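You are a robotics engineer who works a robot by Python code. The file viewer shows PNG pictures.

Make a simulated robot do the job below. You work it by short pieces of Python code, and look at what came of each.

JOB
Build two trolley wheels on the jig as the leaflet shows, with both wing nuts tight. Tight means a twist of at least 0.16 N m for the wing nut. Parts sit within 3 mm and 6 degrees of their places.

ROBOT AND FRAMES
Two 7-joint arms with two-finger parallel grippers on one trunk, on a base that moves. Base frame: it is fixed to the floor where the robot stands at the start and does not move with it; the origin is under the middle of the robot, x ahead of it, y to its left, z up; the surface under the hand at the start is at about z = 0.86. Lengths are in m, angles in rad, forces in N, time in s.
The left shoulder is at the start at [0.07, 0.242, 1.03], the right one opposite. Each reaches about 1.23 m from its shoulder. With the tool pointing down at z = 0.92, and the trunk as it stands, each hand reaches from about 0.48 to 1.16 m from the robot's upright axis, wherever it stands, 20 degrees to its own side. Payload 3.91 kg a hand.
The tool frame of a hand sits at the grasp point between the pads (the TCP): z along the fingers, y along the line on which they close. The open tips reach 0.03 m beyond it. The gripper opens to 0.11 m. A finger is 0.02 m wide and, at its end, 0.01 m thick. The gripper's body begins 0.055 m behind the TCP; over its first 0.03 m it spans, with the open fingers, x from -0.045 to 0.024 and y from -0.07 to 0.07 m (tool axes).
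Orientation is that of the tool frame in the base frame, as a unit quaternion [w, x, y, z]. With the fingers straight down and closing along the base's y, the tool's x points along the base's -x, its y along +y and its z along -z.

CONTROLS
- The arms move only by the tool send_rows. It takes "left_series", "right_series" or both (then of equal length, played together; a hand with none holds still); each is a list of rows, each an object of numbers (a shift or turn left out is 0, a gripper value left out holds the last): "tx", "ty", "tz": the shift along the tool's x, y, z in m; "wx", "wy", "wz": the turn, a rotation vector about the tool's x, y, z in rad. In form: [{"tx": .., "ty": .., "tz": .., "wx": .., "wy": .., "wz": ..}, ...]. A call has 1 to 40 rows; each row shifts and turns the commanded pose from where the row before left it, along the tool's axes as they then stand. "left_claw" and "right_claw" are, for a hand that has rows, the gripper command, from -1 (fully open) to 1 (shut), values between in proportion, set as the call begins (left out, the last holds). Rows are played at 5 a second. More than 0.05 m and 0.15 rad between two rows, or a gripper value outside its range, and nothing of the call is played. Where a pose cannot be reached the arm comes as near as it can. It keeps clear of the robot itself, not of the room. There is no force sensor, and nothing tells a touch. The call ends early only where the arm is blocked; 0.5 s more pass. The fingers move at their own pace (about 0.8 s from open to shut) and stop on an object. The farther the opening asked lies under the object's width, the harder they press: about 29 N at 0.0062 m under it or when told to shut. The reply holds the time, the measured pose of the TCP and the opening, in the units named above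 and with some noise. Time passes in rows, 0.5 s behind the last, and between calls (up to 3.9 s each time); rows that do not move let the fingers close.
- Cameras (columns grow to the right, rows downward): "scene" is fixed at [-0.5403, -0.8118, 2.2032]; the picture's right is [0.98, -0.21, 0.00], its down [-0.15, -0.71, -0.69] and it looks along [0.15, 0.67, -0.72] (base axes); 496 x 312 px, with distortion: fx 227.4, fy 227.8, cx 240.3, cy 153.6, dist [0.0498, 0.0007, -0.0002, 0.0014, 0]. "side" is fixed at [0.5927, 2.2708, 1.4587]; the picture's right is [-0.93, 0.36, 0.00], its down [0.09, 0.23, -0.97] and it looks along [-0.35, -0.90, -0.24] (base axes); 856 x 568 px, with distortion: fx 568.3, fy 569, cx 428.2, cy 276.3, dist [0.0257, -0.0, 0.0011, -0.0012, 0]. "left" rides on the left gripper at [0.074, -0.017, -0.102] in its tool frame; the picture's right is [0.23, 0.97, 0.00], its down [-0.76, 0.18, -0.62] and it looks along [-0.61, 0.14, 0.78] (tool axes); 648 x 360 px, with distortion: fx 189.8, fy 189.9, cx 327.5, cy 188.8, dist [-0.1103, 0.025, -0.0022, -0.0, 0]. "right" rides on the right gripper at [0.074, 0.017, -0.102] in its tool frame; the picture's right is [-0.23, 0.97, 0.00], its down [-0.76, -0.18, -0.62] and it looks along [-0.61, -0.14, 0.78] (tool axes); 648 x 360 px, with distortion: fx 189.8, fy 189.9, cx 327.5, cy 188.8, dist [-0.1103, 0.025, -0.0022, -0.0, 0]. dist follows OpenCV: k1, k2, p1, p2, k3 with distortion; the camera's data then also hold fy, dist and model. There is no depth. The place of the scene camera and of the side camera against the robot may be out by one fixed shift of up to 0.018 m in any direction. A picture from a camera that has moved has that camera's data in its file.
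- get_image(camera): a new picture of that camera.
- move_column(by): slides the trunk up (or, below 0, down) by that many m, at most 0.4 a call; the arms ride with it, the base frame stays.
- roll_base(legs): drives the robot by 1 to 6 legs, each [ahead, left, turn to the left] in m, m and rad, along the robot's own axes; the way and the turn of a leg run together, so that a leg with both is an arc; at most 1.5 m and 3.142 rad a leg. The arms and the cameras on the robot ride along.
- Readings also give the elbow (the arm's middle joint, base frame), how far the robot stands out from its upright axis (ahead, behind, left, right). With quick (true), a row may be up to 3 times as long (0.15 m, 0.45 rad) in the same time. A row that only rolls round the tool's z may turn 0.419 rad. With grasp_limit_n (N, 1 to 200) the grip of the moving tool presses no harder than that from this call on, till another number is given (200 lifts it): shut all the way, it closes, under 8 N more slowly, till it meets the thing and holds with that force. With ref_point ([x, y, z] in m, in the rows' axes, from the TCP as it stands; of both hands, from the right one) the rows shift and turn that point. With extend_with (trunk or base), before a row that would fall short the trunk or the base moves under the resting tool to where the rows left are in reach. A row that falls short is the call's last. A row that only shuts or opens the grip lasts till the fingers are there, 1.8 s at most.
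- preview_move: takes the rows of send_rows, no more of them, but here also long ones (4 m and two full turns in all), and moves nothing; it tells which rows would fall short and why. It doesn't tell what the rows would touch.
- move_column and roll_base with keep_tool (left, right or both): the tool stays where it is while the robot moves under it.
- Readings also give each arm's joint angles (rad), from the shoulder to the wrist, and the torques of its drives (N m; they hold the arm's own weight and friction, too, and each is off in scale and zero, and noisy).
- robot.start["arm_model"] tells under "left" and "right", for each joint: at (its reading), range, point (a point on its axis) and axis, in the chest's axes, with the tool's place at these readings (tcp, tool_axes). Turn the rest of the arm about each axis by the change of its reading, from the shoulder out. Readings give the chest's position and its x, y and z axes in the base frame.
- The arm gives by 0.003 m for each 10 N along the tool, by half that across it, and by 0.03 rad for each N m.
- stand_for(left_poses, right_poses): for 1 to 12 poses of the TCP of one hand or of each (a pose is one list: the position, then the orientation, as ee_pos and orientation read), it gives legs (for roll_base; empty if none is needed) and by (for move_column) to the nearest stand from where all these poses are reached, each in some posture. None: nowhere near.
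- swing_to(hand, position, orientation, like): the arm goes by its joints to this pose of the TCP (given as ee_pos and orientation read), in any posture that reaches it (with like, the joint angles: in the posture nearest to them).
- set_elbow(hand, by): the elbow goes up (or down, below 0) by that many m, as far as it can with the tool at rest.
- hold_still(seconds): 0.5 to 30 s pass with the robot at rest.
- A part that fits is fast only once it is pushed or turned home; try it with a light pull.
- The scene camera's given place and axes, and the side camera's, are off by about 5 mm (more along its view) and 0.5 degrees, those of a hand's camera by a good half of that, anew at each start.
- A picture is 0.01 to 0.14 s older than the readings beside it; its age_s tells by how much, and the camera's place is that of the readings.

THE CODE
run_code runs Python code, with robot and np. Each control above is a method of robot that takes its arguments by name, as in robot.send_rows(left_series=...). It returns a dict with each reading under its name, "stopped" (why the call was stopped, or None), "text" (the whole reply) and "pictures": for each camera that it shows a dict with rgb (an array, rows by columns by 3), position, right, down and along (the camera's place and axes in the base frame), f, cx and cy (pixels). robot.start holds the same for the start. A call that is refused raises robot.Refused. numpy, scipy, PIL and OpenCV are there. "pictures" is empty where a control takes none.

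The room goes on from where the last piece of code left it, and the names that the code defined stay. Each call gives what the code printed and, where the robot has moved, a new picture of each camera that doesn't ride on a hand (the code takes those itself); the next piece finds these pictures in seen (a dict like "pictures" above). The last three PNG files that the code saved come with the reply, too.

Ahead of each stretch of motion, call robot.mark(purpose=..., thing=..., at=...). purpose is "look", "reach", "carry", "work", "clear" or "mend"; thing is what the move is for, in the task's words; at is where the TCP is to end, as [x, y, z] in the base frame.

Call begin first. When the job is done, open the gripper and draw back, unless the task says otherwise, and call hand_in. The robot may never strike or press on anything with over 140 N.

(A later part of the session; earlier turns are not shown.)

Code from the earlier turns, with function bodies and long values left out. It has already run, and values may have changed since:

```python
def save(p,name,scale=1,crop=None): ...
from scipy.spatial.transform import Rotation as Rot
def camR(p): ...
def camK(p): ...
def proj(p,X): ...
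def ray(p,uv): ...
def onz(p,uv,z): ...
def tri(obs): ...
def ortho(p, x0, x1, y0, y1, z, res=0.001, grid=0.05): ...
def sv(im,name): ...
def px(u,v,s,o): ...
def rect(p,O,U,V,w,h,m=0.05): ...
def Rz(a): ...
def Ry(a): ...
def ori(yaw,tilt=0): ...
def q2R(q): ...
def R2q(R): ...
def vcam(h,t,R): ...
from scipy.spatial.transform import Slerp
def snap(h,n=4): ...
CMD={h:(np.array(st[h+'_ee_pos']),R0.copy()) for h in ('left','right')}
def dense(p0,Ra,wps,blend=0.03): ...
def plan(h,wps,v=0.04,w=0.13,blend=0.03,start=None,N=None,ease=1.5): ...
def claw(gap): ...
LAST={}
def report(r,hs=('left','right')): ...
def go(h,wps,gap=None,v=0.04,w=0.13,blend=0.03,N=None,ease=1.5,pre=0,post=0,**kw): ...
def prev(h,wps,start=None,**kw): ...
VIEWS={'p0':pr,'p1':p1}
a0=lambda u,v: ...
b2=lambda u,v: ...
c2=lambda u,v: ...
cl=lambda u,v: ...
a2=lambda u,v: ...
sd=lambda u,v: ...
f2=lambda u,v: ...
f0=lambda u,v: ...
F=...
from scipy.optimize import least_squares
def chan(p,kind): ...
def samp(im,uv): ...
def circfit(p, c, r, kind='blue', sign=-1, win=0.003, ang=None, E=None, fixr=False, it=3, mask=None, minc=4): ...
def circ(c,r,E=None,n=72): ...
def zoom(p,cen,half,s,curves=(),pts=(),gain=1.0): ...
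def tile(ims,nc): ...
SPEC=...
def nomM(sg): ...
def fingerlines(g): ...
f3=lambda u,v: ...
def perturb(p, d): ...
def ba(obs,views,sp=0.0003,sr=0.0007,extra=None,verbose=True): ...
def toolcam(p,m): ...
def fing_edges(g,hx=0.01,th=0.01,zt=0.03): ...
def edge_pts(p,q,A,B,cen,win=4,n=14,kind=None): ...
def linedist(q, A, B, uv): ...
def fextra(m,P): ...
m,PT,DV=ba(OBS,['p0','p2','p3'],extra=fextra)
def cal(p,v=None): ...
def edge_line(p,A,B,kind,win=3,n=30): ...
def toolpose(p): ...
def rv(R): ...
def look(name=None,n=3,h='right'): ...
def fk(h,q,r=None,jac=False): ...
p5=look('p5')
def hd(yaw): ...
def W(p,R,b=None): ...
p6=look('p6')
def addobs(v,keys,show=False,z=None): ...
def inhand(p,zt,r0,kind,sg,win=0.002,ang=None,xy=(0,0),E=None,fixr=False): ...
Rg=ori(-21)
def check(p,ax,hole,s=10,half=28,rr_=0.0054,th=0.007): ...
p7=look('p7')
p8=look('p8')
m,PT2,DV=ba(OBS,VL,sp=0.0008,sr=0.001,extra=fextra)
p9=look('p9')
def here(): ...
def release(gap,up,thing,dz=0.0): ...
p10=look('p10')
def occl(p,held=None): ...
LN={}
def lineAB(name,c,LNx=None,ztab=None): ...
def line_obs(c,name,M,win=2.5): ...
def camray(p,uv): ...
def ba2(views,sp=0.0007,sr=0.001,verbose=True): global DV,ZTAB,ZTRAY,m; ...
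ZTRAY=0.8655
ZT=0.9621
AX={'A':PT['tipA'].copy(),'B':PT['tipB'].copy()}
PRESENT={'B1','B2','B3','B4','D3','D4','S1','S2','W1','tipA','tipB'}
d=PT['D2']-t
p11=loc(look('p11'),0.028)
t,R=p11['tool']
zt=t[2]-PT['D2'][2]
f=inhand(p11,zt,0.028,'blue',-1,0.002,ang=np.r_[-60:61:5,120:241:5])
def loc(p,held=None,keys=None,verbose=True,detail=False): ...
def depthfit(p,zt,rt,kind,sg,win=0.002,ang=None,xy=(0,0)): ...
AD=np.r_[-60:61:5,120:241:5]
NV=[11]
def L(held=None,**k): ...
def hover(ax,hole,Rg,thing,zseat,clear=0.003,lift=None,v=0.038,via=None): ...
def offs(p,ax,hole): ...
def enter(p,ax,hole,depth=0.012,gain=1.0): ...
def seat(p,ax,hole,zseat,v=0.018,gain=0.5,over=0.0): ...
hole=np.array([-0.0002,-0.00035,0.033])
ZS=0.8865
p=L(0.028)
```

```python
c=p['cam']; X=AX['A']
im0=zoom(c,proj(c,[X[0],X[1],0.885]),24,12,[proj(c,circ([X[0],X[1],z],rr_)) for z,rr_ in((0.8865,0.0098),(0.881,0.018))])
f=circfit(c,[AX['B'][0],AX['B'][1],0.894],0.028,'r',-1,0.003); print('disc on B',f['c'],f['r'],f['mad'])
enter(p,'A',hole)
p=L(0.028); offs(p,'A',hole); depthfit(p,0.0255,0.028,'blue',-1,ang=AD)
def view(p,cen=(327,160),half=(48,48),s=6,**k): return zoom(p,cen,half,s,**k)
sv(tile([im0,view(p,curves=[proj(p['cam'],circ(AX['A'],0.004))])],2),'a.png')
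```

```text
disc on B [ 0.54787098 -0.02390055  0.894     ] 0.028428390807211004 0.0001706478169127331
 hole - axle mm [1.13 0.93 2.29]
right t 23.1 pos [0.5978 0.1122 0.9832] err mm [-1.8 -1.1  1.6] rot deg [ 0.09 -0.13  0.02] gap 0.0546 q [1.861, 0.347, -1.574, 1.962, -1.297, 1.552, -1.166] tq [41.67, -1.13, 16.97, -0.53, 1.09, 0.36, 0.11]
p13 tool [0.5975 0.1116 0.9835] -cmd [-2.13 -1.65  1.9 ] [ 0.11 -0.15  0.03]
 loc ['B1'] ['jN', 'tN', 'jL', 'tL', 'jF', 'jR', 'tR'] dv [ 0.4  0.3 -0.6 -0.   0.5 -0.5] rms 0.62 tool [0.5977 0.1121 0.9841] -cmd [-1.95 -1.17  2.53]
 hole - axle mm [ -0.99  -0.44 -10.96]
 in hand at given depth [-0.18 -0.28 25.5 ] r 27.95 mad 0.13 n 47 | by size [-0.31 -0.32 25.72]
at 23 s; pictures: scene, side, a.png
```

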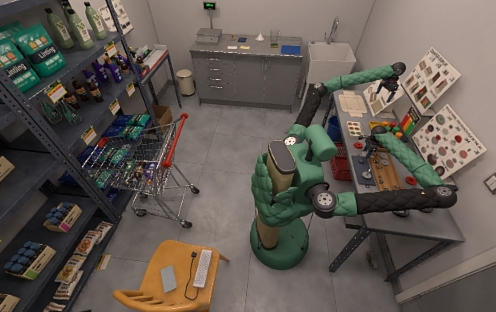

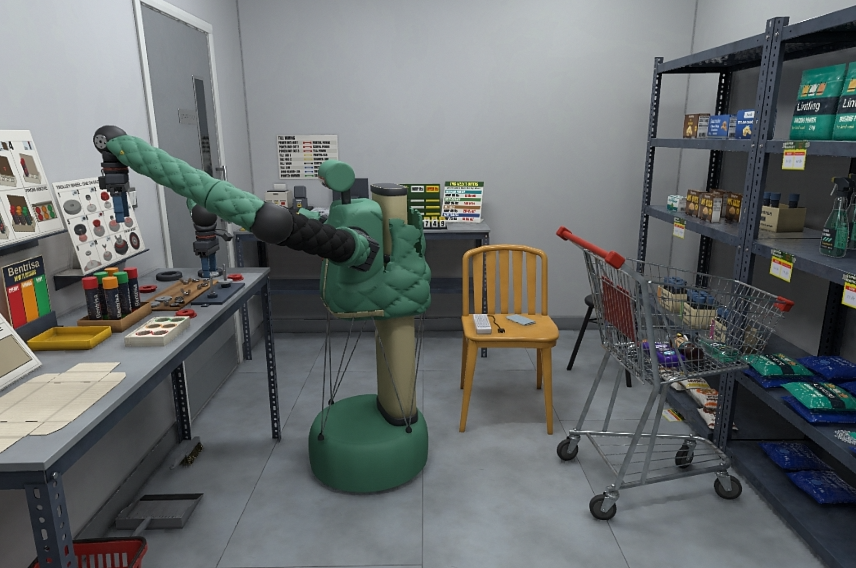

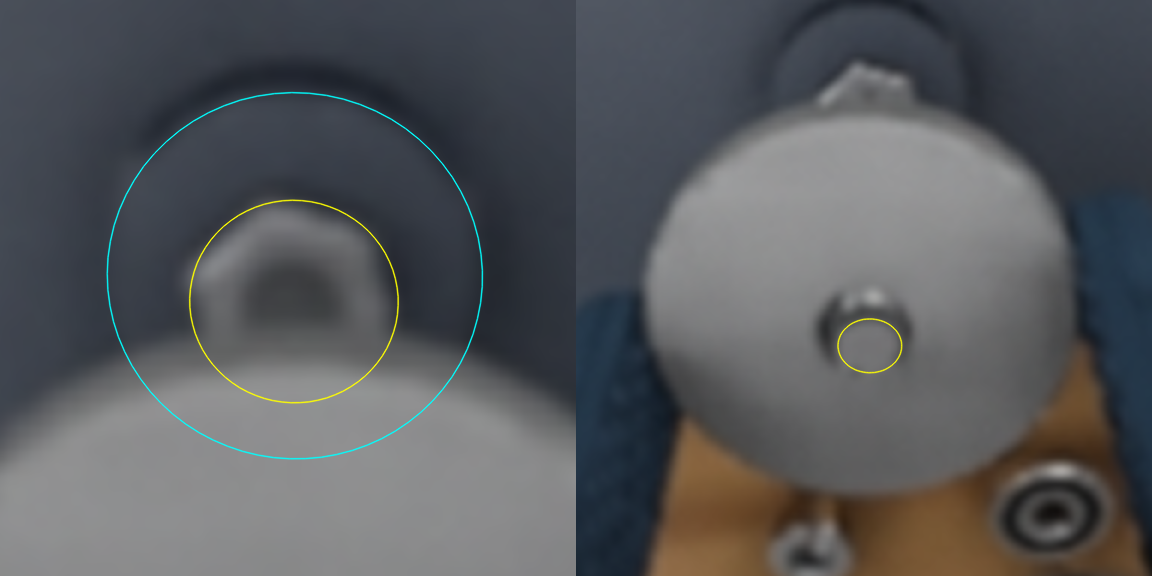

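```python
AX['A'][:2]=[0.5985,0.1120]; ZS=0.888
seat(p,'A',hole,ZS,gain=0.8)
p=L(0.028); offs(p,'A',hole); depthfit(p,0.0255,0.028,'blue',-1,ang=AD)
sv(view(p,half=(80,60)),'a.png')
# room for the fingers round each part
def clearance(c,gap,yaw,skip):
    obs=[(k,PT[k][:2],{'B':0.015,'D':0.028,'S':0.008,'W':0.0135}[k[0]]) for k in (PRESENT|{'W2'}) if k[0]!='t' and k!=skip]
    for n in('N1','N2'):
        if n!=skip and n in NUTS: obs+=[(n,NUTS[n][0][:2]+s*NUTS[n][1],0.003 if abs(s)>0.011 else 0.0105) for s in(-0.023,-0.018,-0.013,0,0.013,0.018,0.023)]
    ex=hd(yaw)[:2]; ey=np.array([-ex[1],ex[0]]); best=(9,'')
    for k,q,r_ in obs:
        d=q-c[:2]; a=abs(d@ex); b=abs(d@ey)
        dist=np.hypot(max(a-0.01,0),max(b-(gap/2+0.01),0))-r_
        if dist<best[0]: best=(round(dist*1e3,1)/1e3,k)
    return best
NUTS={}
for n in('N1','N2'):
    X=tri([(cal(VIEWS['p0'],'p0'),F[n][0][1]),(cal(VIEWS['p2'],'p2'),F[n][1][1])])[0]
    a_=tri([(cal(VIEWS['p0'],'p0'),F[n+'wa'][0][1]),(cal(VIEWS['p2'],'p2'),F[n+'wa'][1][1])])[0]; b_=tri([(cal(VIEWS['p0'],'p0'),F[n+'wb'][0][1]),(cal(VIEWS['p2'],'p2'),F[n+'wb'][1][1])])[0]
    d=(b_-a_)[:2]; NUTS[n]=(X,d/np.linalg.norm(d)); print(n,X,a_,b_,np.degrees(np.arctan2(d[1],d[0])))
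for k,g in(('B3',0.042),('B1',0.042),('B2',0.042),('B4',0.042),('S1',0.03),('S2',0.03),('W1',0.036),('W2',0.036),('D3',0.068),('D4',0.068)):
    print(k,[(y,clearance(PT[k],g,y,k)) for y in(-75,-60,-45,-21,0,20,45)])
```

```text
hole - axle mm [ -0.67  -0.21 -10.96]
right t 24.6 pos [0.5984 0.113  0.919 ] err mm [-1.8 -0.5  0.5] rot deg [-0.02 -0.11  0.02] gap 0.0546 q [1.799, 0.346, -1.634, 1.986, -1.379, 1.496, -1.15] tq [41.33, -0.61, 15.96, -1.03, 0.56, 0.23, 0.09]
p14 tool [0.599  0.1126 0.9215] -cmd [-1.19 -0.84  3.01] [ 0.05 -0.09  0.02]
 loc [] ['jN', 'tN', 'jL', 'tL', 'jR', 'tR'] dv [-1.  -0.9 -0.   0.2  0.2 -0.3] rms 0.38 tool [0.5978 0.1122 0.9209] -cmd [-2.4  -1.25  2.45]
 hole - axle mm [ -0.64  -0.15 -74.18]
 in hand at given depth [-0.32 -0.29 25.5 ] r 28.16 mad 0.16 n 41 | by size [ 0.1  -0.18 24.8 ]
N1 [ 0.69263257 -0.14524055  0.87515494] [ 0.6751335  -0.13745854  0.88551867] [ 0.71010739 -0.15220908  0.88535465] -22.86801520277803
N2 [0.68839033 0.03489294 0.8763958 ] [0.67462098 0.04958242 0.88943699] [0.7020359  0.02100316 0.88954333] -46.19124047677732
B3 [(-75, (np.float64(0.016399999999999998), 'S1')), (-60, (np.float64(0.0088), 'S1')), (-45, (np.float64(0.0038), 'S1')), (-21, (np.float64(0.0050999999999999995), 'S1')), (0, (np.float64(0.004200000000000001), 'S1')), (20, (np.float64(0.0126), 'S1')), (45, (np.float64(0.0232), 'S1'))]
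B1 [(-75, (np.float64(0.008), 'B2')), (-60, (np.float64(0.0156), 'B2')), (-45, (np.float64(0.0209), 'B2')), (-21, (np.float64(0.020300000000000002), 'B3')), (0, (np.float64(0.0176), 'B2')), (20, (np.float64(0.0078), 'B2')), (45, (np.float64(0.0005), 'B2'))]
B2 [(-75, (np.float64(0.0006), 'N1')), (-60, (np.float64(0.0018), 'N1')), (-45, (np.float64(0.0015), 'N1')), (-21, (np.float64(0.0029), 'N1')), (0, (np.float64(0.0023), 'N1')), (20, (np.float64(0.0078), 'B1')), (45, (np.float64(0.0005), 'B1'))]
B4 [(-75, (np.float64(-0.0002), 'D3')), (-60, (np.float64(0.0066), 'D3')), (-45, (np.float64(0.0126), 'W1')), (-21, (np.float64(0.0025), 'W1')), (0, (np.float64(0.0031), 'W1')), (20, (np.float64(0.0017), 'W1')), (45, (np.float64(-0.0035), 'D3'))]
S1 [(-75, (np.float64(0.0096), 'B3')), (-60, (np.float64(0.0043), 'B3')), (-45, (np.float64(0.0023), 'B3')), (-21, (np.float64(0.0040999999999999995), 'B3')), (0, (np.float64(0.0023), 'B3')), (20, (np.float64(0.0067), 'B3')), (45, (np.float64(0.0162), 'B3'))]
S2 [(-75, (np.float64(0.0), 'D4')), (-60, (np.float64(0.0034), 'W1')), (-45, (np.float64(0.0034), 'W1')), (-21, (np.float64(0.0112), 'W1')), (0, (np.float64(0.0045), 'W2')), (20, (np.float64(-0.0022), 'W2')), (45, (np.float64(-0.0016), 'D4'))]
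W1 [(-75, (np.float64(0.0072), 'S2')), (-60, (np.float64(0.0018), 'W2')), (-45, (np.float64(-0.0035), 'W2')), (-21, (np.float64(-0.0022), 'W2')), (0, (np.float64(-0.0039), 'W2')), (20, (np.float64(0.0021000000000000003), 'W2')), (45, (np.float64(0.0077), 'B4'))]
W2 [(-75, (np.float64(0.0086), 'W1')), (-60, (np.float64(0.0018), 'W1')), (-45, (np.float64(-0.0035), 'W1')), (-21, (np.float64(-0.0022), 'W1')), (0, (np.float64(-0.0039), 'W1')), (20, (np.float64(0.0013), 'S2')), (45, (np.float64(0.0016), 'S2'))]
D3 [(-75, (np.float64(0.0087), 'B4')), (-60, (np.float64(0.002), 'D4')), (-45, (np.float64(-0.003), 'D4')), (-21, (np.float64(-0.0028), 'D4')), (0, (np.float64(0.0021000000000000003), 'D4')), (20, (np.float64(0.0158), 'D4')), (45, (np.float64(-0.0001), 'B4'))]
D4 [(-75, (np.float64(0.0119), 'D3')), (-60, (np.float64(0.002), 'D3')), (-45, (np.float64(-0.003), 'D3')), (-21, (np.float64(-0.0028), 'D3')), (0, (np.float64(0.0021000000000000003), 'D3')), (20, (np.float64(0.0158), 'D3')), (45, (np.float64(0.0044), 'S2'))]
at 25 s; pictures: scene, side, a.png
```

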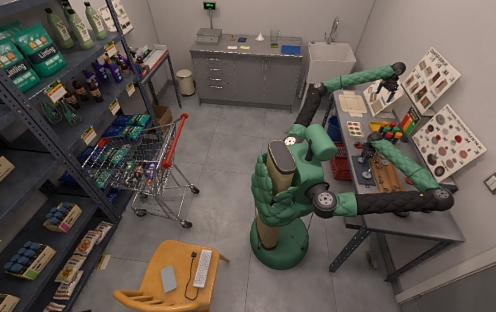

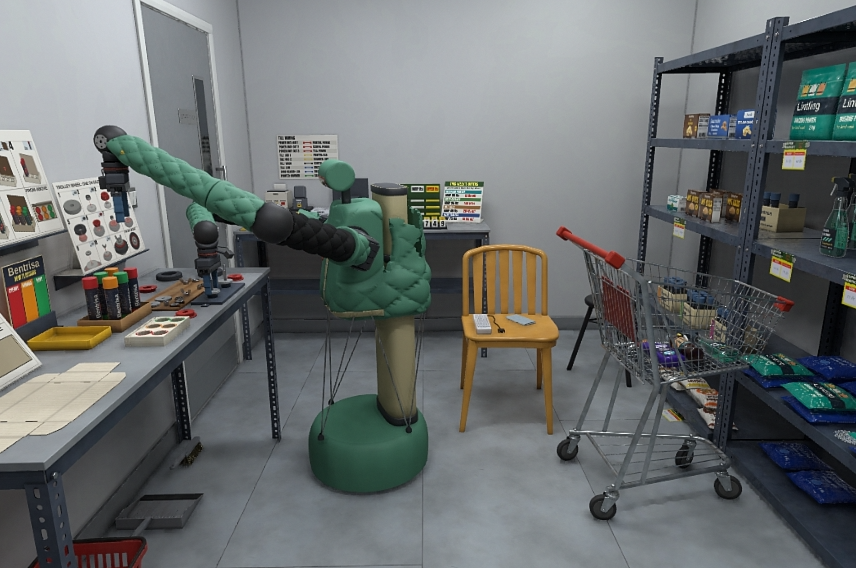

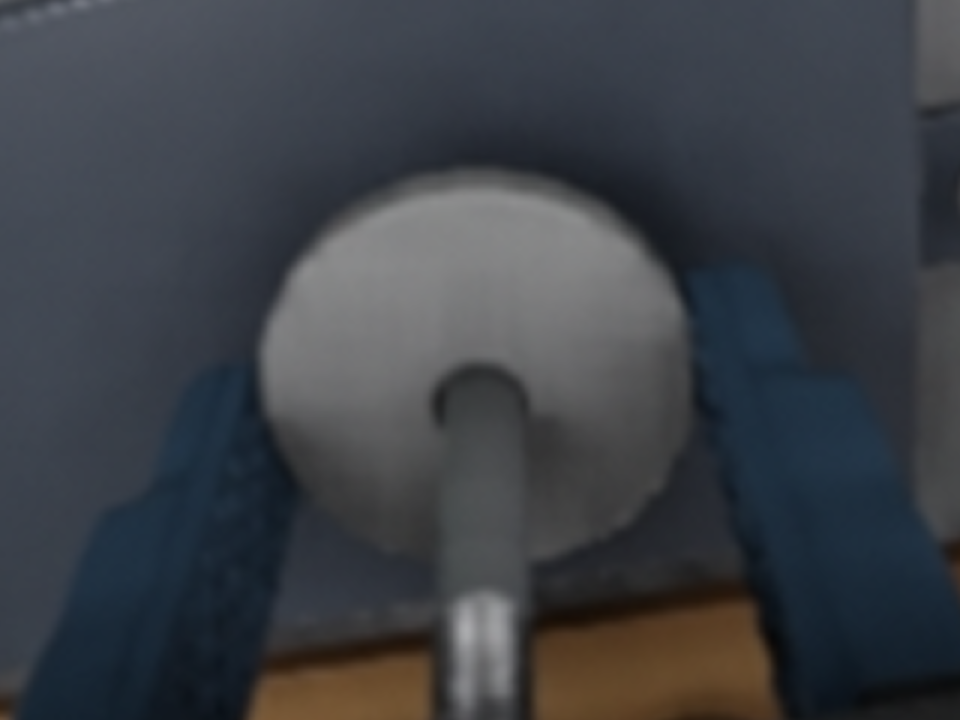

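```python
OFF=np.array([-0.002,-0.0015,0.0026])
def release(gap,up,thing):
    p=here()+[0,0,up]; robot.mark(purpose='clear',thing=thing,at=np.round(p,4).tolist())
    go('right',[(CMD['right'][0],CMD['right'][1])],gap=gap)
    if up: return go('right',[(CMD['right'][0]+[0,0,up],CMD['right'][1])],v=0.03,ease=1)
def reach(tg,Rg,gap,thing,zup=1.0,zpre=0.06,v=0.04,post=1,via=None):
    tg=np.array(tg,float); robot.mark(purpose='reach',thing=thing,at=np.round(tg,4).tolist())
    p=here(); R1=CMD['right'][1]; sl=Slerp([0,1],Rot.from_matrix([R1,Rg]))
    wp=via if via is not None else ([W((p[0],p[1],zup),R1,0.04)] if zup>p[2]+0.005 else [])+[W(tg+[0,0,zpre],Rg,0.045)]
    return go('right',wp+[W(tg,Rg)],gap=gap,v=v,ease=2.5,post=post)
def letgo(gap,up,thing):
    p=here()+[0,0,up]; robot.mark(purpose='clear',thing=thing,at=np.round(p,4).tolist())
    return go('right',[(CMD['right'][0]+[0,0,up],CMD['right'][1])],gap=gap,v=0.03,ease=1.5,pre=3)
letgo(0.068,0.03,'second disc')
X=PT['B4']; reach([X[0],X[1],ZTRAY+0.0318],ori(-45),0.043,'bearing (step 2)')
p=L(); t,R=p['tool']; f=circfit(p['cam'],X,0.0103,'gray',0,0.003); print(f['c'],f['r'],np.round(R.T@(f['c']-t)*1e3,2))
save(p,'b.png',2)
```

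```text
right t 26.3 pos [0.5991 0.1112 0.9507] err mm [-1.1 -2.3  2.2] rot deg [0.   0.   0.15] gap 0.0676 q [1.824, 0.347, -1.604, 1.972, -1.34, 1.525, -1.161] tq [42.28, -1.09, 17.06, -4.14, 0.06, -0.08, 0.05]
right t 28.7 pos [0.7103 0.0905 0.898 ] err mm [-1.6 -1.5  3.3] rot deg [ 0.    0.   -0.03] gap 0.0425 q [1.775, 0.358, -1.691, 1.778, -1.403, 1.482, -0.953] tq [39.59, -1.69, 12.72, -1.07, 0.08, -0.27, 0.04]
p15 tool [0.7109 0.0902 0.9005] -cmd [-0.97 -1.82  5.84] [ 0.01 -0.07 -0.21]
 loc ['B4', 'S2', 'W1'] ['tN', 'tL', 'jR', 'tR'] dv [-1.4 -1.5  0.9  0.7  0.8  0.6] rms 0.71 tool [0.7095 0.0901 0.8988] -cmd [-2.37 -1.94  4.15]
[0.70995963 0.09075219 0.87558589] 0.010358111738033665 [ 0.14  0.74 23.26]
at 29 s; pictures: scene, side, b.png
```

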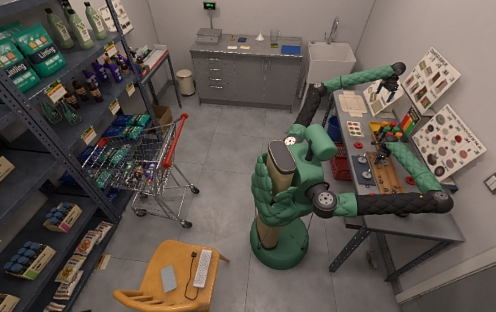

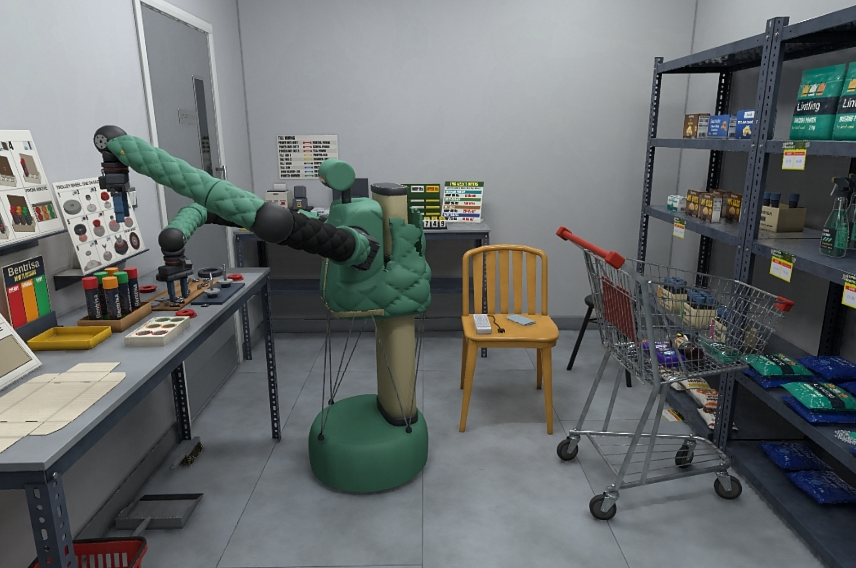

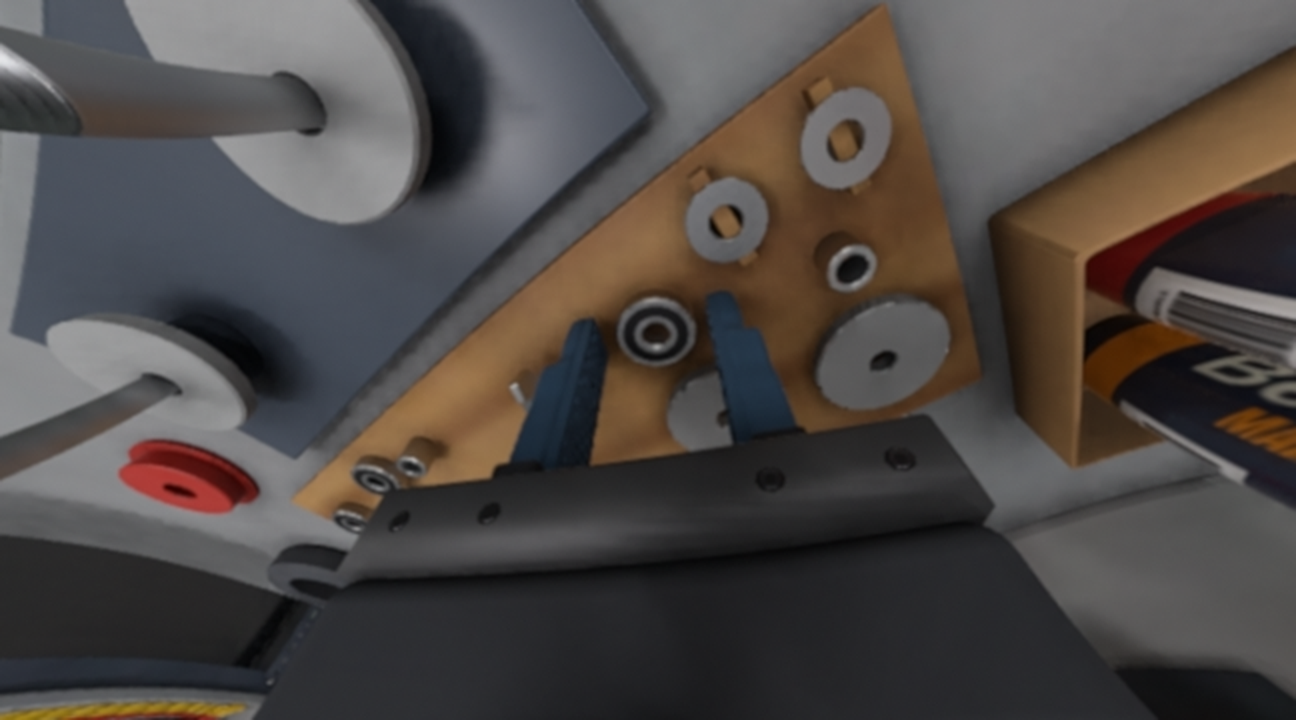

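```python
TIP=0.0333
f0_,X0_=depthfit(p,0.0233,0.01035,'gray',0,0.003)
PRESENT.discard('B4')
r=go('right',[(CMD['right'][0]+[0.0004,0.0005,0.002],CMD['right'][1])],gap=0.0,post=2)
p=L(0.015); f,Xh=depthfit(p,0.0233,0.01035,'gray',0,0.003)
f=inhand(p,0.0233,0.015,'blue',-1,0.002,ang=AD); print(f['c'],f['r']); f=inhand(p,0.0233,0.0054,'blue',1,0.002); print(f['c'],f['r'])
sv(view(p,half=(40,30),s=14),'a.png')
```

```text
in hand at given depth [ 0.12  0.75 23.3 ] r 10.37 mad 0.13 n 72 | by size [ 0.27  0.78 23.07]
right t 29.5 pos [0.7101 0.0902 0.8989] err mm [-2.2 -2.3  2.2] rot deg [-0.06  0.15 -0.03] gap 0.0268 q [1.775, 0.358, -1.691, 1.775, -1.4, 1.485, -0.955] tq [41.88, -1.8, 15.25, -1.61, 0.08, -0.25, 0.15]
p16 tool [0.7123 0.0888 0.9005] -cmd [ 0.05 -3.7   3.78] [-0.05  0.1  -0.18]
 loc ['S2', 'W1'] ['tN', 'tL', 'jR', 'tR'] dv [-1.1 -2.2 -0.1  0.4  0.2  0.1] rms 0.79 tool [0.7104 0.0899 0.8992] -cmd [-1.86 -2.68  2.48]
 in hand at given depth [ 1.11 -0.33 23.3 ] r 10.35 mad 0.19 n 72 | by size [ 1.12 -0.32 23.28]
[ 1.46612635e-03 -7.11743441e-05  2.33000000e-02] 0.014951434341457221
[ 1.64034413e-03 -7.12919338e-05  2.33000000e-02] 0.00496044260839423
at 30 s; pictures: scene, side, a.png
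```

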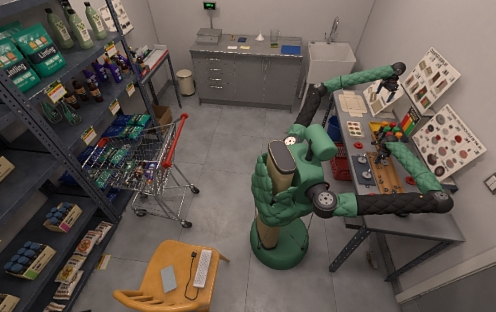

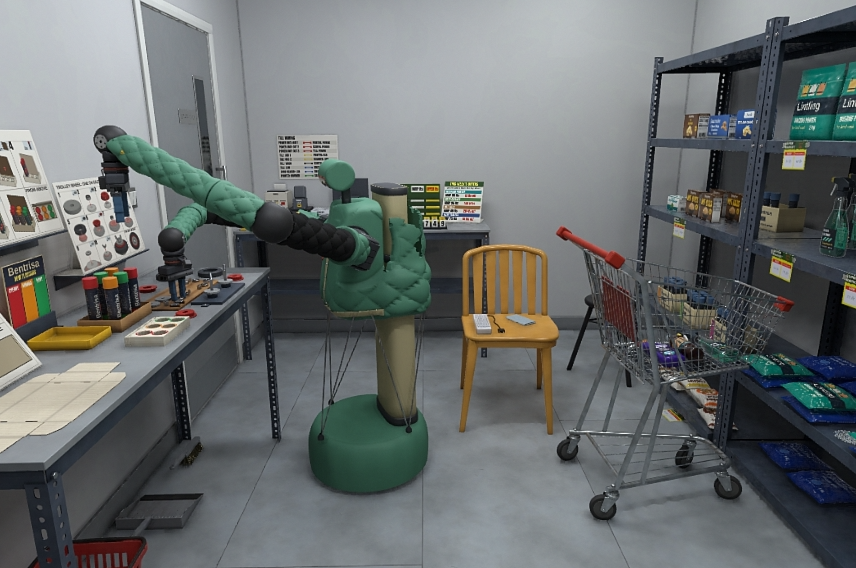

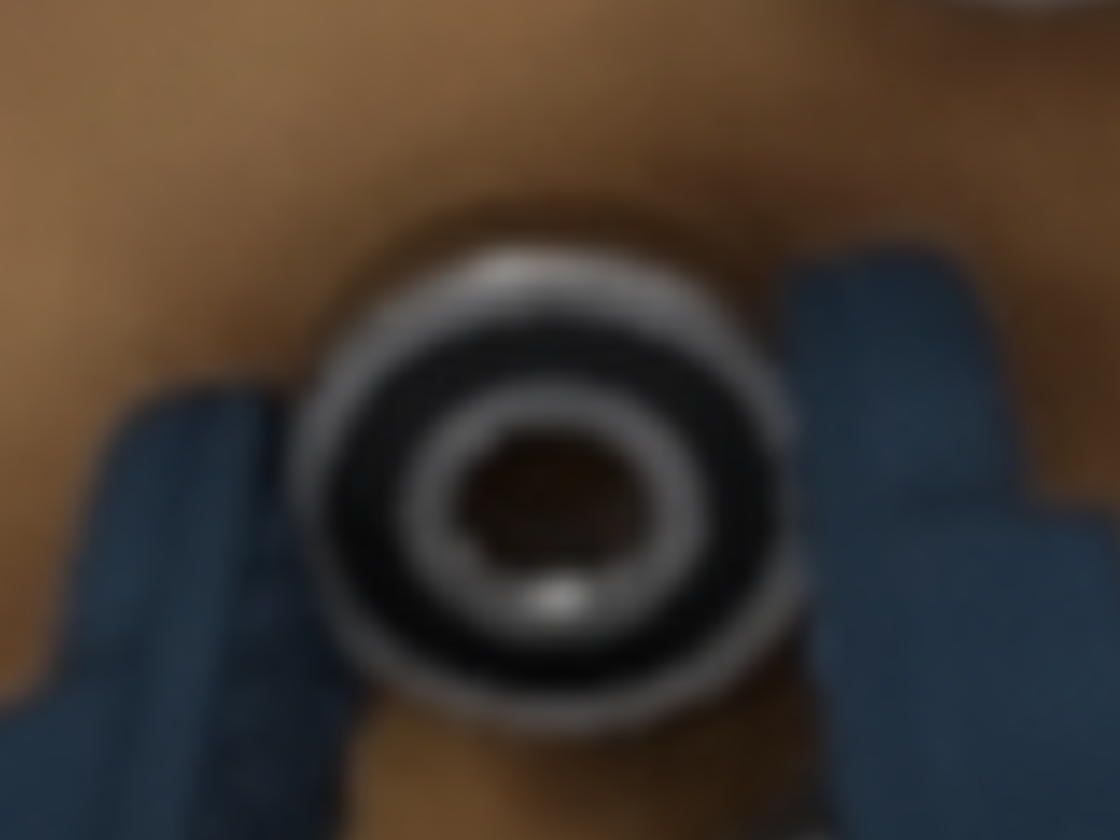

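```python
def bearing(p,zt,xy=(0,0),E=None):
    a=inhand(p,zt,0.0082,'gray',-1,0.0018,xy=xy); b=inhand(p,zt,0.0125,'gray',1,0.0018,xy=xy)
    print(' bearing',np.round(a['c']*1e3,2),round(a['r']*1e3,2),np.round(b['c']*1e3,2),round(b['r']*1e3,2),'mean r',round((a['r']+b['r'])*500,3),round(a['mad']*1e3,2),round(b['mad']*1e3,2)); return (a['c']+b['c'])/2
bearing(VIEWS['p15'],0.0233); h=bearing(p,0.0235,(0.001,0))
hole=np.array([h[0],h[1],0.0333]); ZD=0.8955
Rg=ori(-21)
def hover(ax,hole,Rg,thing,zseat,clear=0.003,lift=None,v=0.038,via=None,post=2):
    tg=AX[ax]+[0,0,clear]-Rg@hole; fin=np.array([AX[ax][0],AX[ax][1],zseat])-Rg@hole
    robot.mark(purpose='carry',thing=thing,at=np.round(fin,4).tolist())
    p=here(); R1=CMD['right'][1]; d=tg-(p if via is None else via[-1][0]); d[2]=0; u=d/np.linalg.norm(d)
    Rm=Slerp([0,1],Rot.from_matrix([R1,Rg]))(0.25).as_matrix()
    wp=via if via is not None else [W(p+[0,0,0.025],R1,0.01),W((p[0],p[1],lift or tg[2]+0.008),Rm,0.05)]
    return go('right',wp+[W(tg-u*0.02+[0,0,0.012],Rg,0.015),W(tg,Rg)],v=v,ease=3,post=post)
hover('A',hole,Rg,'bearing onto the left axle',ZD)
p=L(0.015); h=bearing(p,0.0235,h[:2]); hole[:2]=h[:2]; offs(p,'A',hole)
sv(view(p,half=(50,60),cen=(327,140),s=8,curves=[proj(p['cam'],circ(AX['A'],0.004)),proj(p['cam'],circ([*AX['A'][:2],ZD],0.028))]),'a.png')
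```

```text
bearing [ 0.05  0.65 23.3 ] 8.17 [ 0.09  0.68 23.3 ] 12.09 mean r 10.13 0.08 0.08
 bearing [ 0.87 -0.27 23.5 ] 8.19 [ 0.94 -0.29 23.5 ] 12.07 mean r 10.128 0.08 0.05
right t 31.8 pos [0.5991 0.1131 0.9953] err mm [-2.3 -0.3 -0.5] rot deg [-0.2   0.15 -0.32] gap 0.0268 q [1.864, 0.344, -1.559, 1.946, -1.281, 1.573, -1.168] tq [42.17, -0.33, 18.35, -4.1, 0.01, -0.13, 0.12]
p17 tool [0.6    0.1131 0.9986] -cmd [-1.47 -0.31  2.82] [-0.16  0.1  -0.18]
 loc ['B1', 'B3'] ['jN', 'tN', 'jL', 'tL', 'jF', 'jR', 'tR'] dv [-0.2 -1.3  0.5  0.5  0.3 -0.2] rms 0.54 tool [0.5992 0.1134 0.9974] -cmd [-2.26 -0.03  1.6 ]
 bearing [ 0.87 -0.27 23.5 ] 8.19 [ 0.93 -0.28 23.5 ] 12.1 mean r 10.143 0.07 0.06
 hole - axle mm [-0.32  1.4   2.  ]
at 32 s; pictures: scene, side, a.png
```

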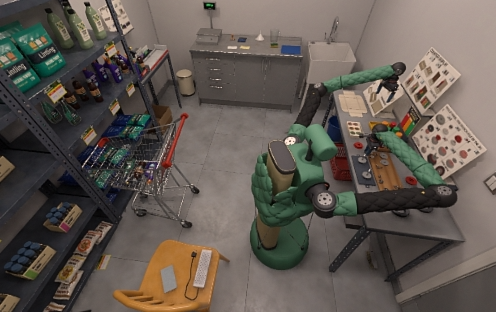

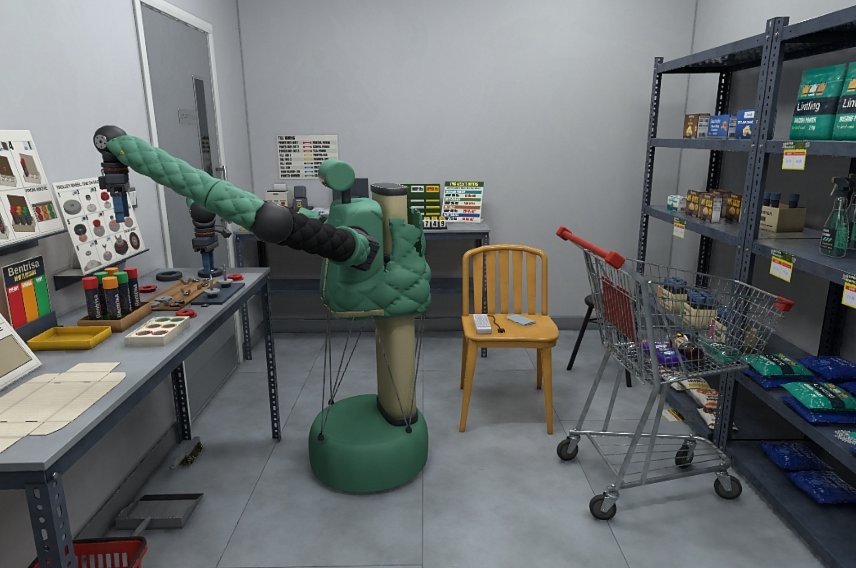

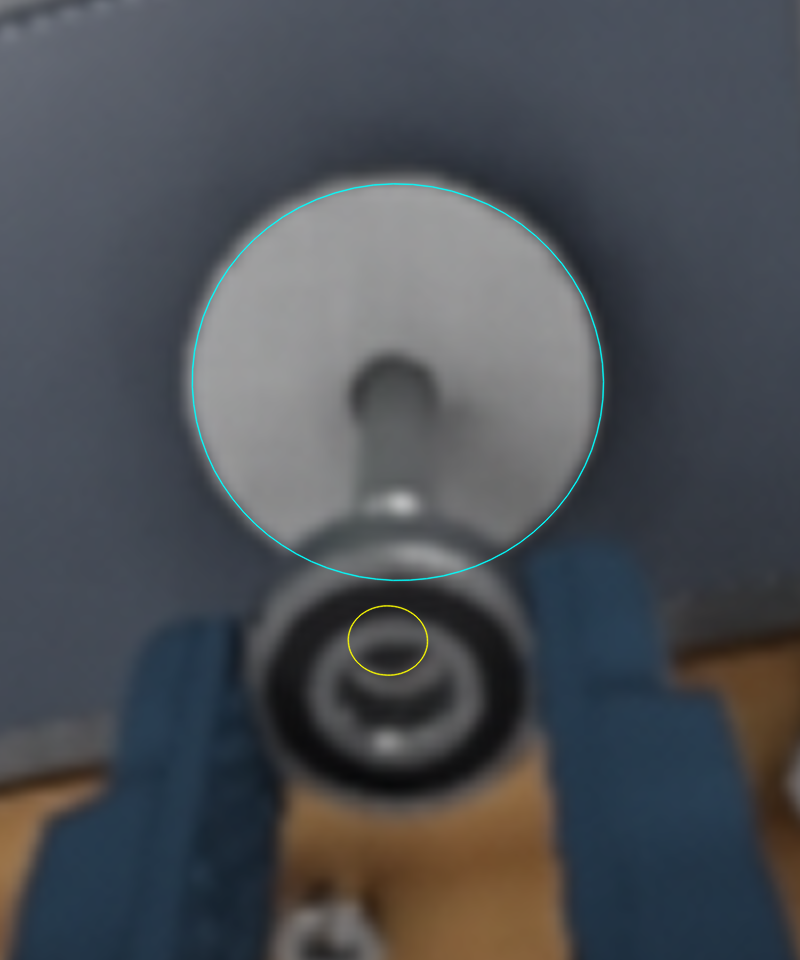

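```python
enter(p,'A',hole,gain=0.8)
p=L(0.015); h2=bearing(p,0.0235,h[:2]); e=offs(p,'A',hole); im0=view(p,half=(40,40),s=8)
ok=np.linalg.norm(h2-h)<0.0008 and e[2]<-0.009
print(ok)
if ok:
    seat(p,'A',hole,ZD+0.0005,gain=0.6)
    p=L(0.015); bearing(p,0.0235,h[:2]); offs(p,'A',hole)
sv(tile([im0,view(p,half=(40,40),s=8)],2),'a.png')
```

```text
hole - axle mm [-0.32  1.4   2.  ]
right t 33.1 pos [0.5999 0.1118 0.9829] err mm [-1.8 -0.5  1.1] rot deg [ 0.02  0.11 -0.09] gap 0.0268 q [1.857, 0.349, -1.574, 1.955, -1.292, 1.553, -1.168] tq [41.76, 1.38, 16.31, -3.7, -0.29, 0.62, 0.12]
p18 tool [0.599  0.1117 0.9849] -cmd [-2.76 -0.59  3.16] [ 0.11  0.25 -0.25]
 loc ['B1', 'B3'] ['jN', 'tN', 'jL', 'tL', 'jF', 'jR', 'tR'] dv [ 0.2  0.1  0.6 -0.   0.9 -0.6] rms 0.63 tool [0.5995 0.1118 0.9845] -cmd [-2.22 -0.56  2.73]
 bearing [ 0.82 -0.27 23.5 ] 8.21 [ 0.96 -0.28 23.5 ] 12.11 mean r 10.161 0.08 0.08
 hole - axle mm [ -0.09  -0.11 -10.87]
True
 hole - axle mm [ -0.09  -0.11 -10.87]
right t 34.6 pos [0.5997 0.1117 0.9284] err mm [-2.1 -0.7  1.8] rot deg [-0.11  0.02 -0.09] gap 0.0268 q [1.803, 0.347, -1.625, 1.981, -1.368, 1.503, -1.148] tq [41.84, -0.26, 16.02, -2.09, 0.46, 0.81, 0.13]
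p19 tool [0.5996 0.1122 0.9292] -cmd [-2.2  -0.17  2.63] [ 0.1   0.04 -0.34]
 loc ['tipB'] ['jN', 'tN', 'jL', 'tL', 'jF', 'jR', 'tR'] dv [-0.4  0.  -0.6  0.2  0.2 -1.2] rms 0.62 tool [0.599  0.1121 0.9297] -cmd [-2.76 -0.25  3.13]
 bearing [ 0.76 -0.29 23.5 ] 8.24 [ 0.91 -0.33 23.5 ] 12.12 mean r 10.181 0.08 0.08
 hole - axle mm [ -0.47   0.25 -65.7 ]
at 35 s; pictures: scene, side, a.png
```

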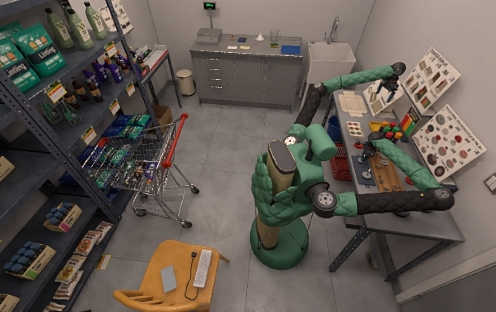

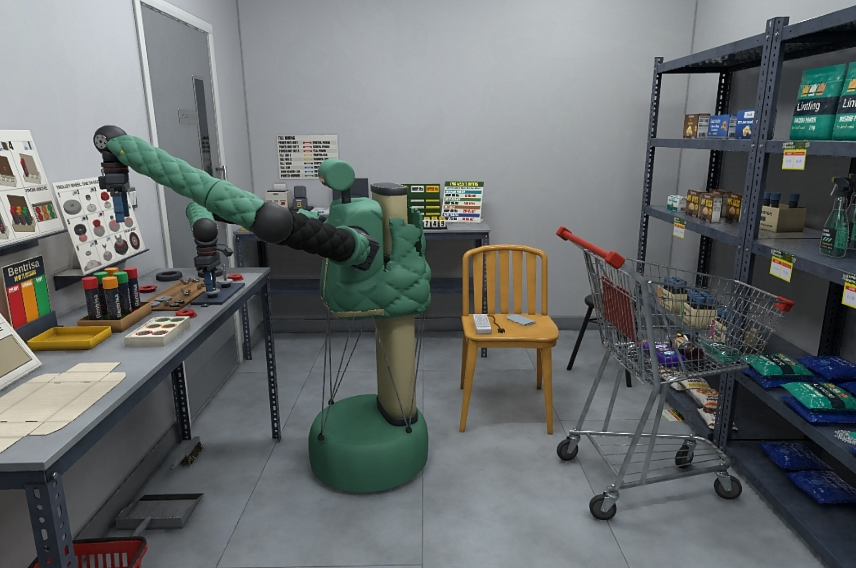

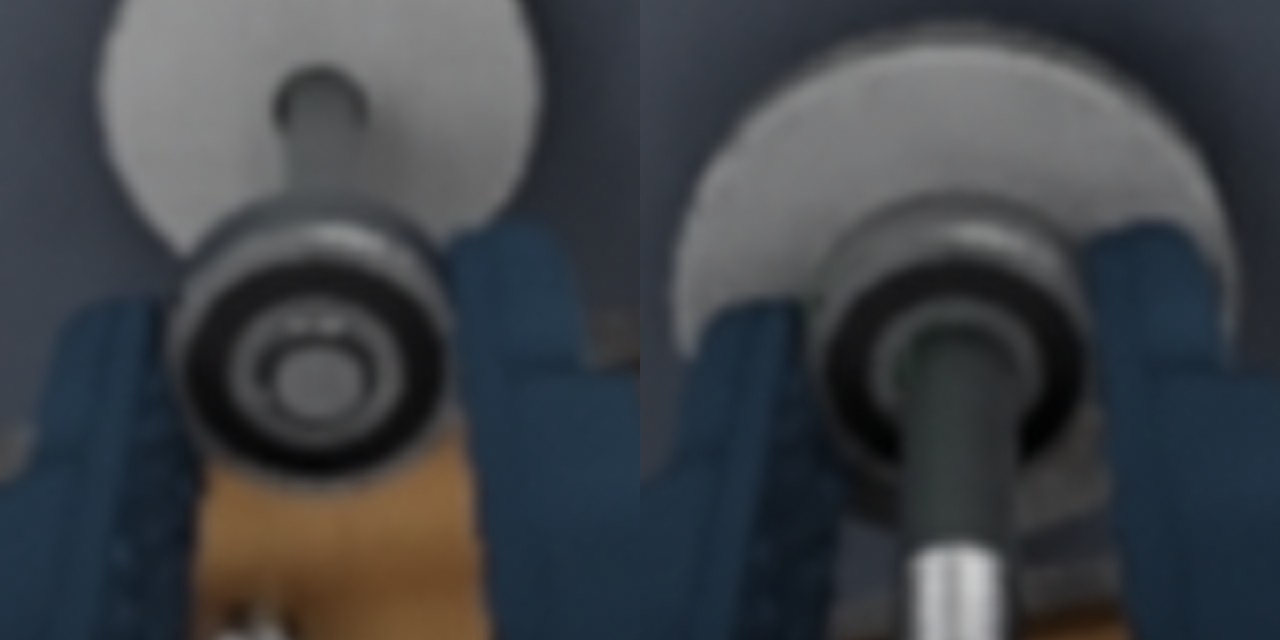

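```python
def letgo(gap,thing):
    p=here(); robot.mark(purpose='clear',thing=thing,at=np.round(p,4).tolist())
    return go('right',[(CMD['right'][0],CMD['right'][1])],gap=gap)
letgo(0.043,'bearing')
X=PT['B3']; reach([X[0],X[1],ZTRAY+TIP+0.0015],ori(18),None,'bearing (step 2)',zup=1.005,zpre=0.095)
p=L(); t,R=p['tool']; zt=t[2]-X[2]; h=bearing(p,zt); print(zt)
save(p,'b.png',2)
```

```text
right t 35.3 pos [0.5995 0.1114 0.9278] err mm [-2.3 -1.   1.2] rot deg [-0.09  0.13  0.02] gap 0.0429 q [1.803, 0.349, -1.625, 1.981, -1.368, 1.504, -1.159] tq [42.06, -1.09, 16.42, -3.29, -0.08, 0.02, -0.05]
right t 38.3 pos [ 0.6253 -0.0826  0.8986] err mm [-2.4 -2.5  0.9] rot deg [-0.21 -0.15  0.3 ] gap 0.0429 q [1.709, 0.717, -1.592, 2.128, -1.457, 1.574, -2.053] tq [39.82, -2.8, 17.91, -1.2, -0.03, -0.21, 0.19]
p20 tool [ 0.6253 -0.0833  0.9001] -cmd [-2.43 -3.13  2.4 ] [-0.1  -0.08  0.23]
 loc ['B1', 'B2', 'B3'] ['tN', 'jL', 'jF', 'jR', 'tR'] dv [-0.8 -1.   0.5  0.4 -0.9 -0.4] rms 1.15 tool [ 0.6249 -0.0842  0.899 ] -cmd [-2.83 -4.07  1.32]
 bearing [-0.85  2.23 23.44] 8.21 [-0.76  2.18 23.44] 12.09 mean r 10.146 0.05 0.04
0.023436955114066738
at 38 s; pictures: scene, side, b.png
```

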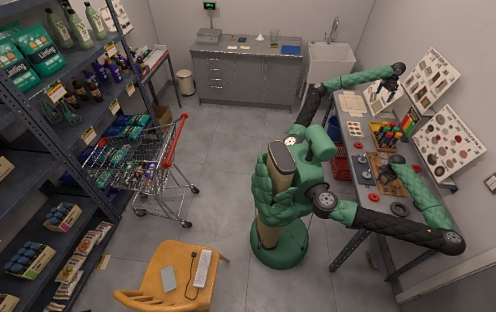

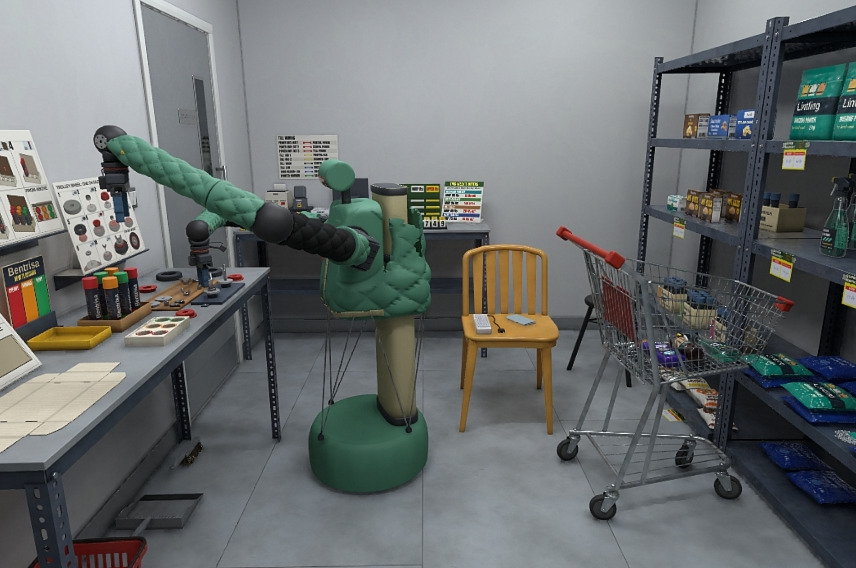

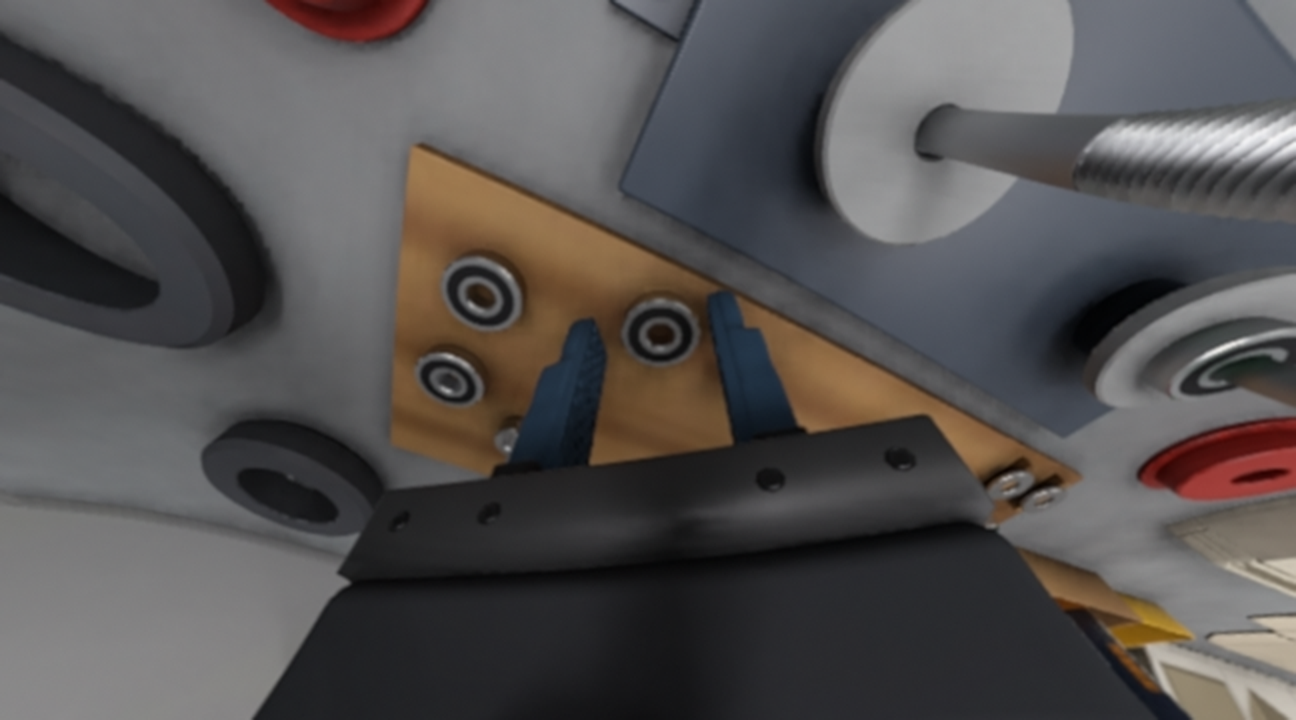

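```python
def close(p,h,dz=0.0,gain=0.8,gap=0.0,**k):
    R=CMD['right'][1]; d=R@np.array([h[0],h[1],0])*gain; d[2]=dz
    return go('right',[(CMD['right'][0]+d,R)],gap=gap,post=2,**k)
PRESENT.discard('B3')
close(p,h)
p=L(0.015); zt=(p['tool'][0][2]-X[2]+0.0234)/2; h=bearing(p,zt); hole=np.array([h[0],h[1],zt+0.0099])
assert 0.024<LAST['right_finger_gap']<0.031
hover('B',hole,Rg,'bearing onto the right axle',ZD)
p=L(0.015); h=bearing(p,zt,h[:2]); hole[:2]=h[:2]; offs(p,'B',hole)
sv(view(p,half=(50,60),cen=(327,140),s=6,curves=[proj(p['cam'],circ(AX['B'],0.004)),proj(p['cam'],circ([*AX['B'][:2],ZD],0.028))]),'a.png')
```

```text
right t 39.2 pos [ 0.6249 -0.0804  0.8988] err mm [-2.9 -2.1  1.1] rot deg [-0.23 -0.04  0.3 ] gap 0.029 q [1.709, 0.712, -1.59, 2.124, -1.456, 1.578, -2.049] tq [38.73, -3.15, 17.2, -1.96, 0.04, 0.02, 0.13]
p21 tool [ 0.6253 -0.0812  0.8998] -cmd [-2.45 -2.94  2.12] [-0.35  0.11  0.24]
 loc ['B1', 'B2'] ['tN', 'jL', 'jF', 'jR', 'tR'] dv [-0.9 -0.3 -0.1  0.   0.5  0.5] rms 0.74 tool [ 0.6251 -0.082   0.8996] -cmd [-2.67 -3.76  1.95]
 bearing [ 0.12 -0.22 23.73] 8.17 [ 0.16 -0.25 23.73] 12.12 mean r 10.146 0.04 0.08
right t 41.9 pos [ 0.5481 -0.0223  0.9945] err mm [-1.7 -1.1 -1.6] rot deg [-0.07  0.25  0.13] gap 0.029 q [1.876, 0.614, -1.545, 2.199, -1.257, 1.587, -1.187] tq [38.23, -3.92, 16.78, -4.66, 0.1, -0.07, 0.05]
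p22 tool [ 0.5482 -0.024   0.9979] -cmd [-1.56 -2.83  1.8 ] [-0.02  0.18 -0.06]
 loc ['W1', 'tipA'] ['jN', 'tN', 'jL', 'tL', 'jF', 'jR'] dv [ 0.1 -1.1  0.8 -0.   0.1 -0.3] rms 0.25 tool [ 0.548  -0.0237  0.9966] -cmd [-1.78 -2.51  0.53]
 bearing [ 0.08 -0.26 23.73] 8.19 [ 0.13 -0.28 23.73] 12.11 mean r 10.15 0.04 0.08
 hole - axle mm [ 0.13 -1.06  0.93]
at 42 s; pictures: scene, side, a.png
```

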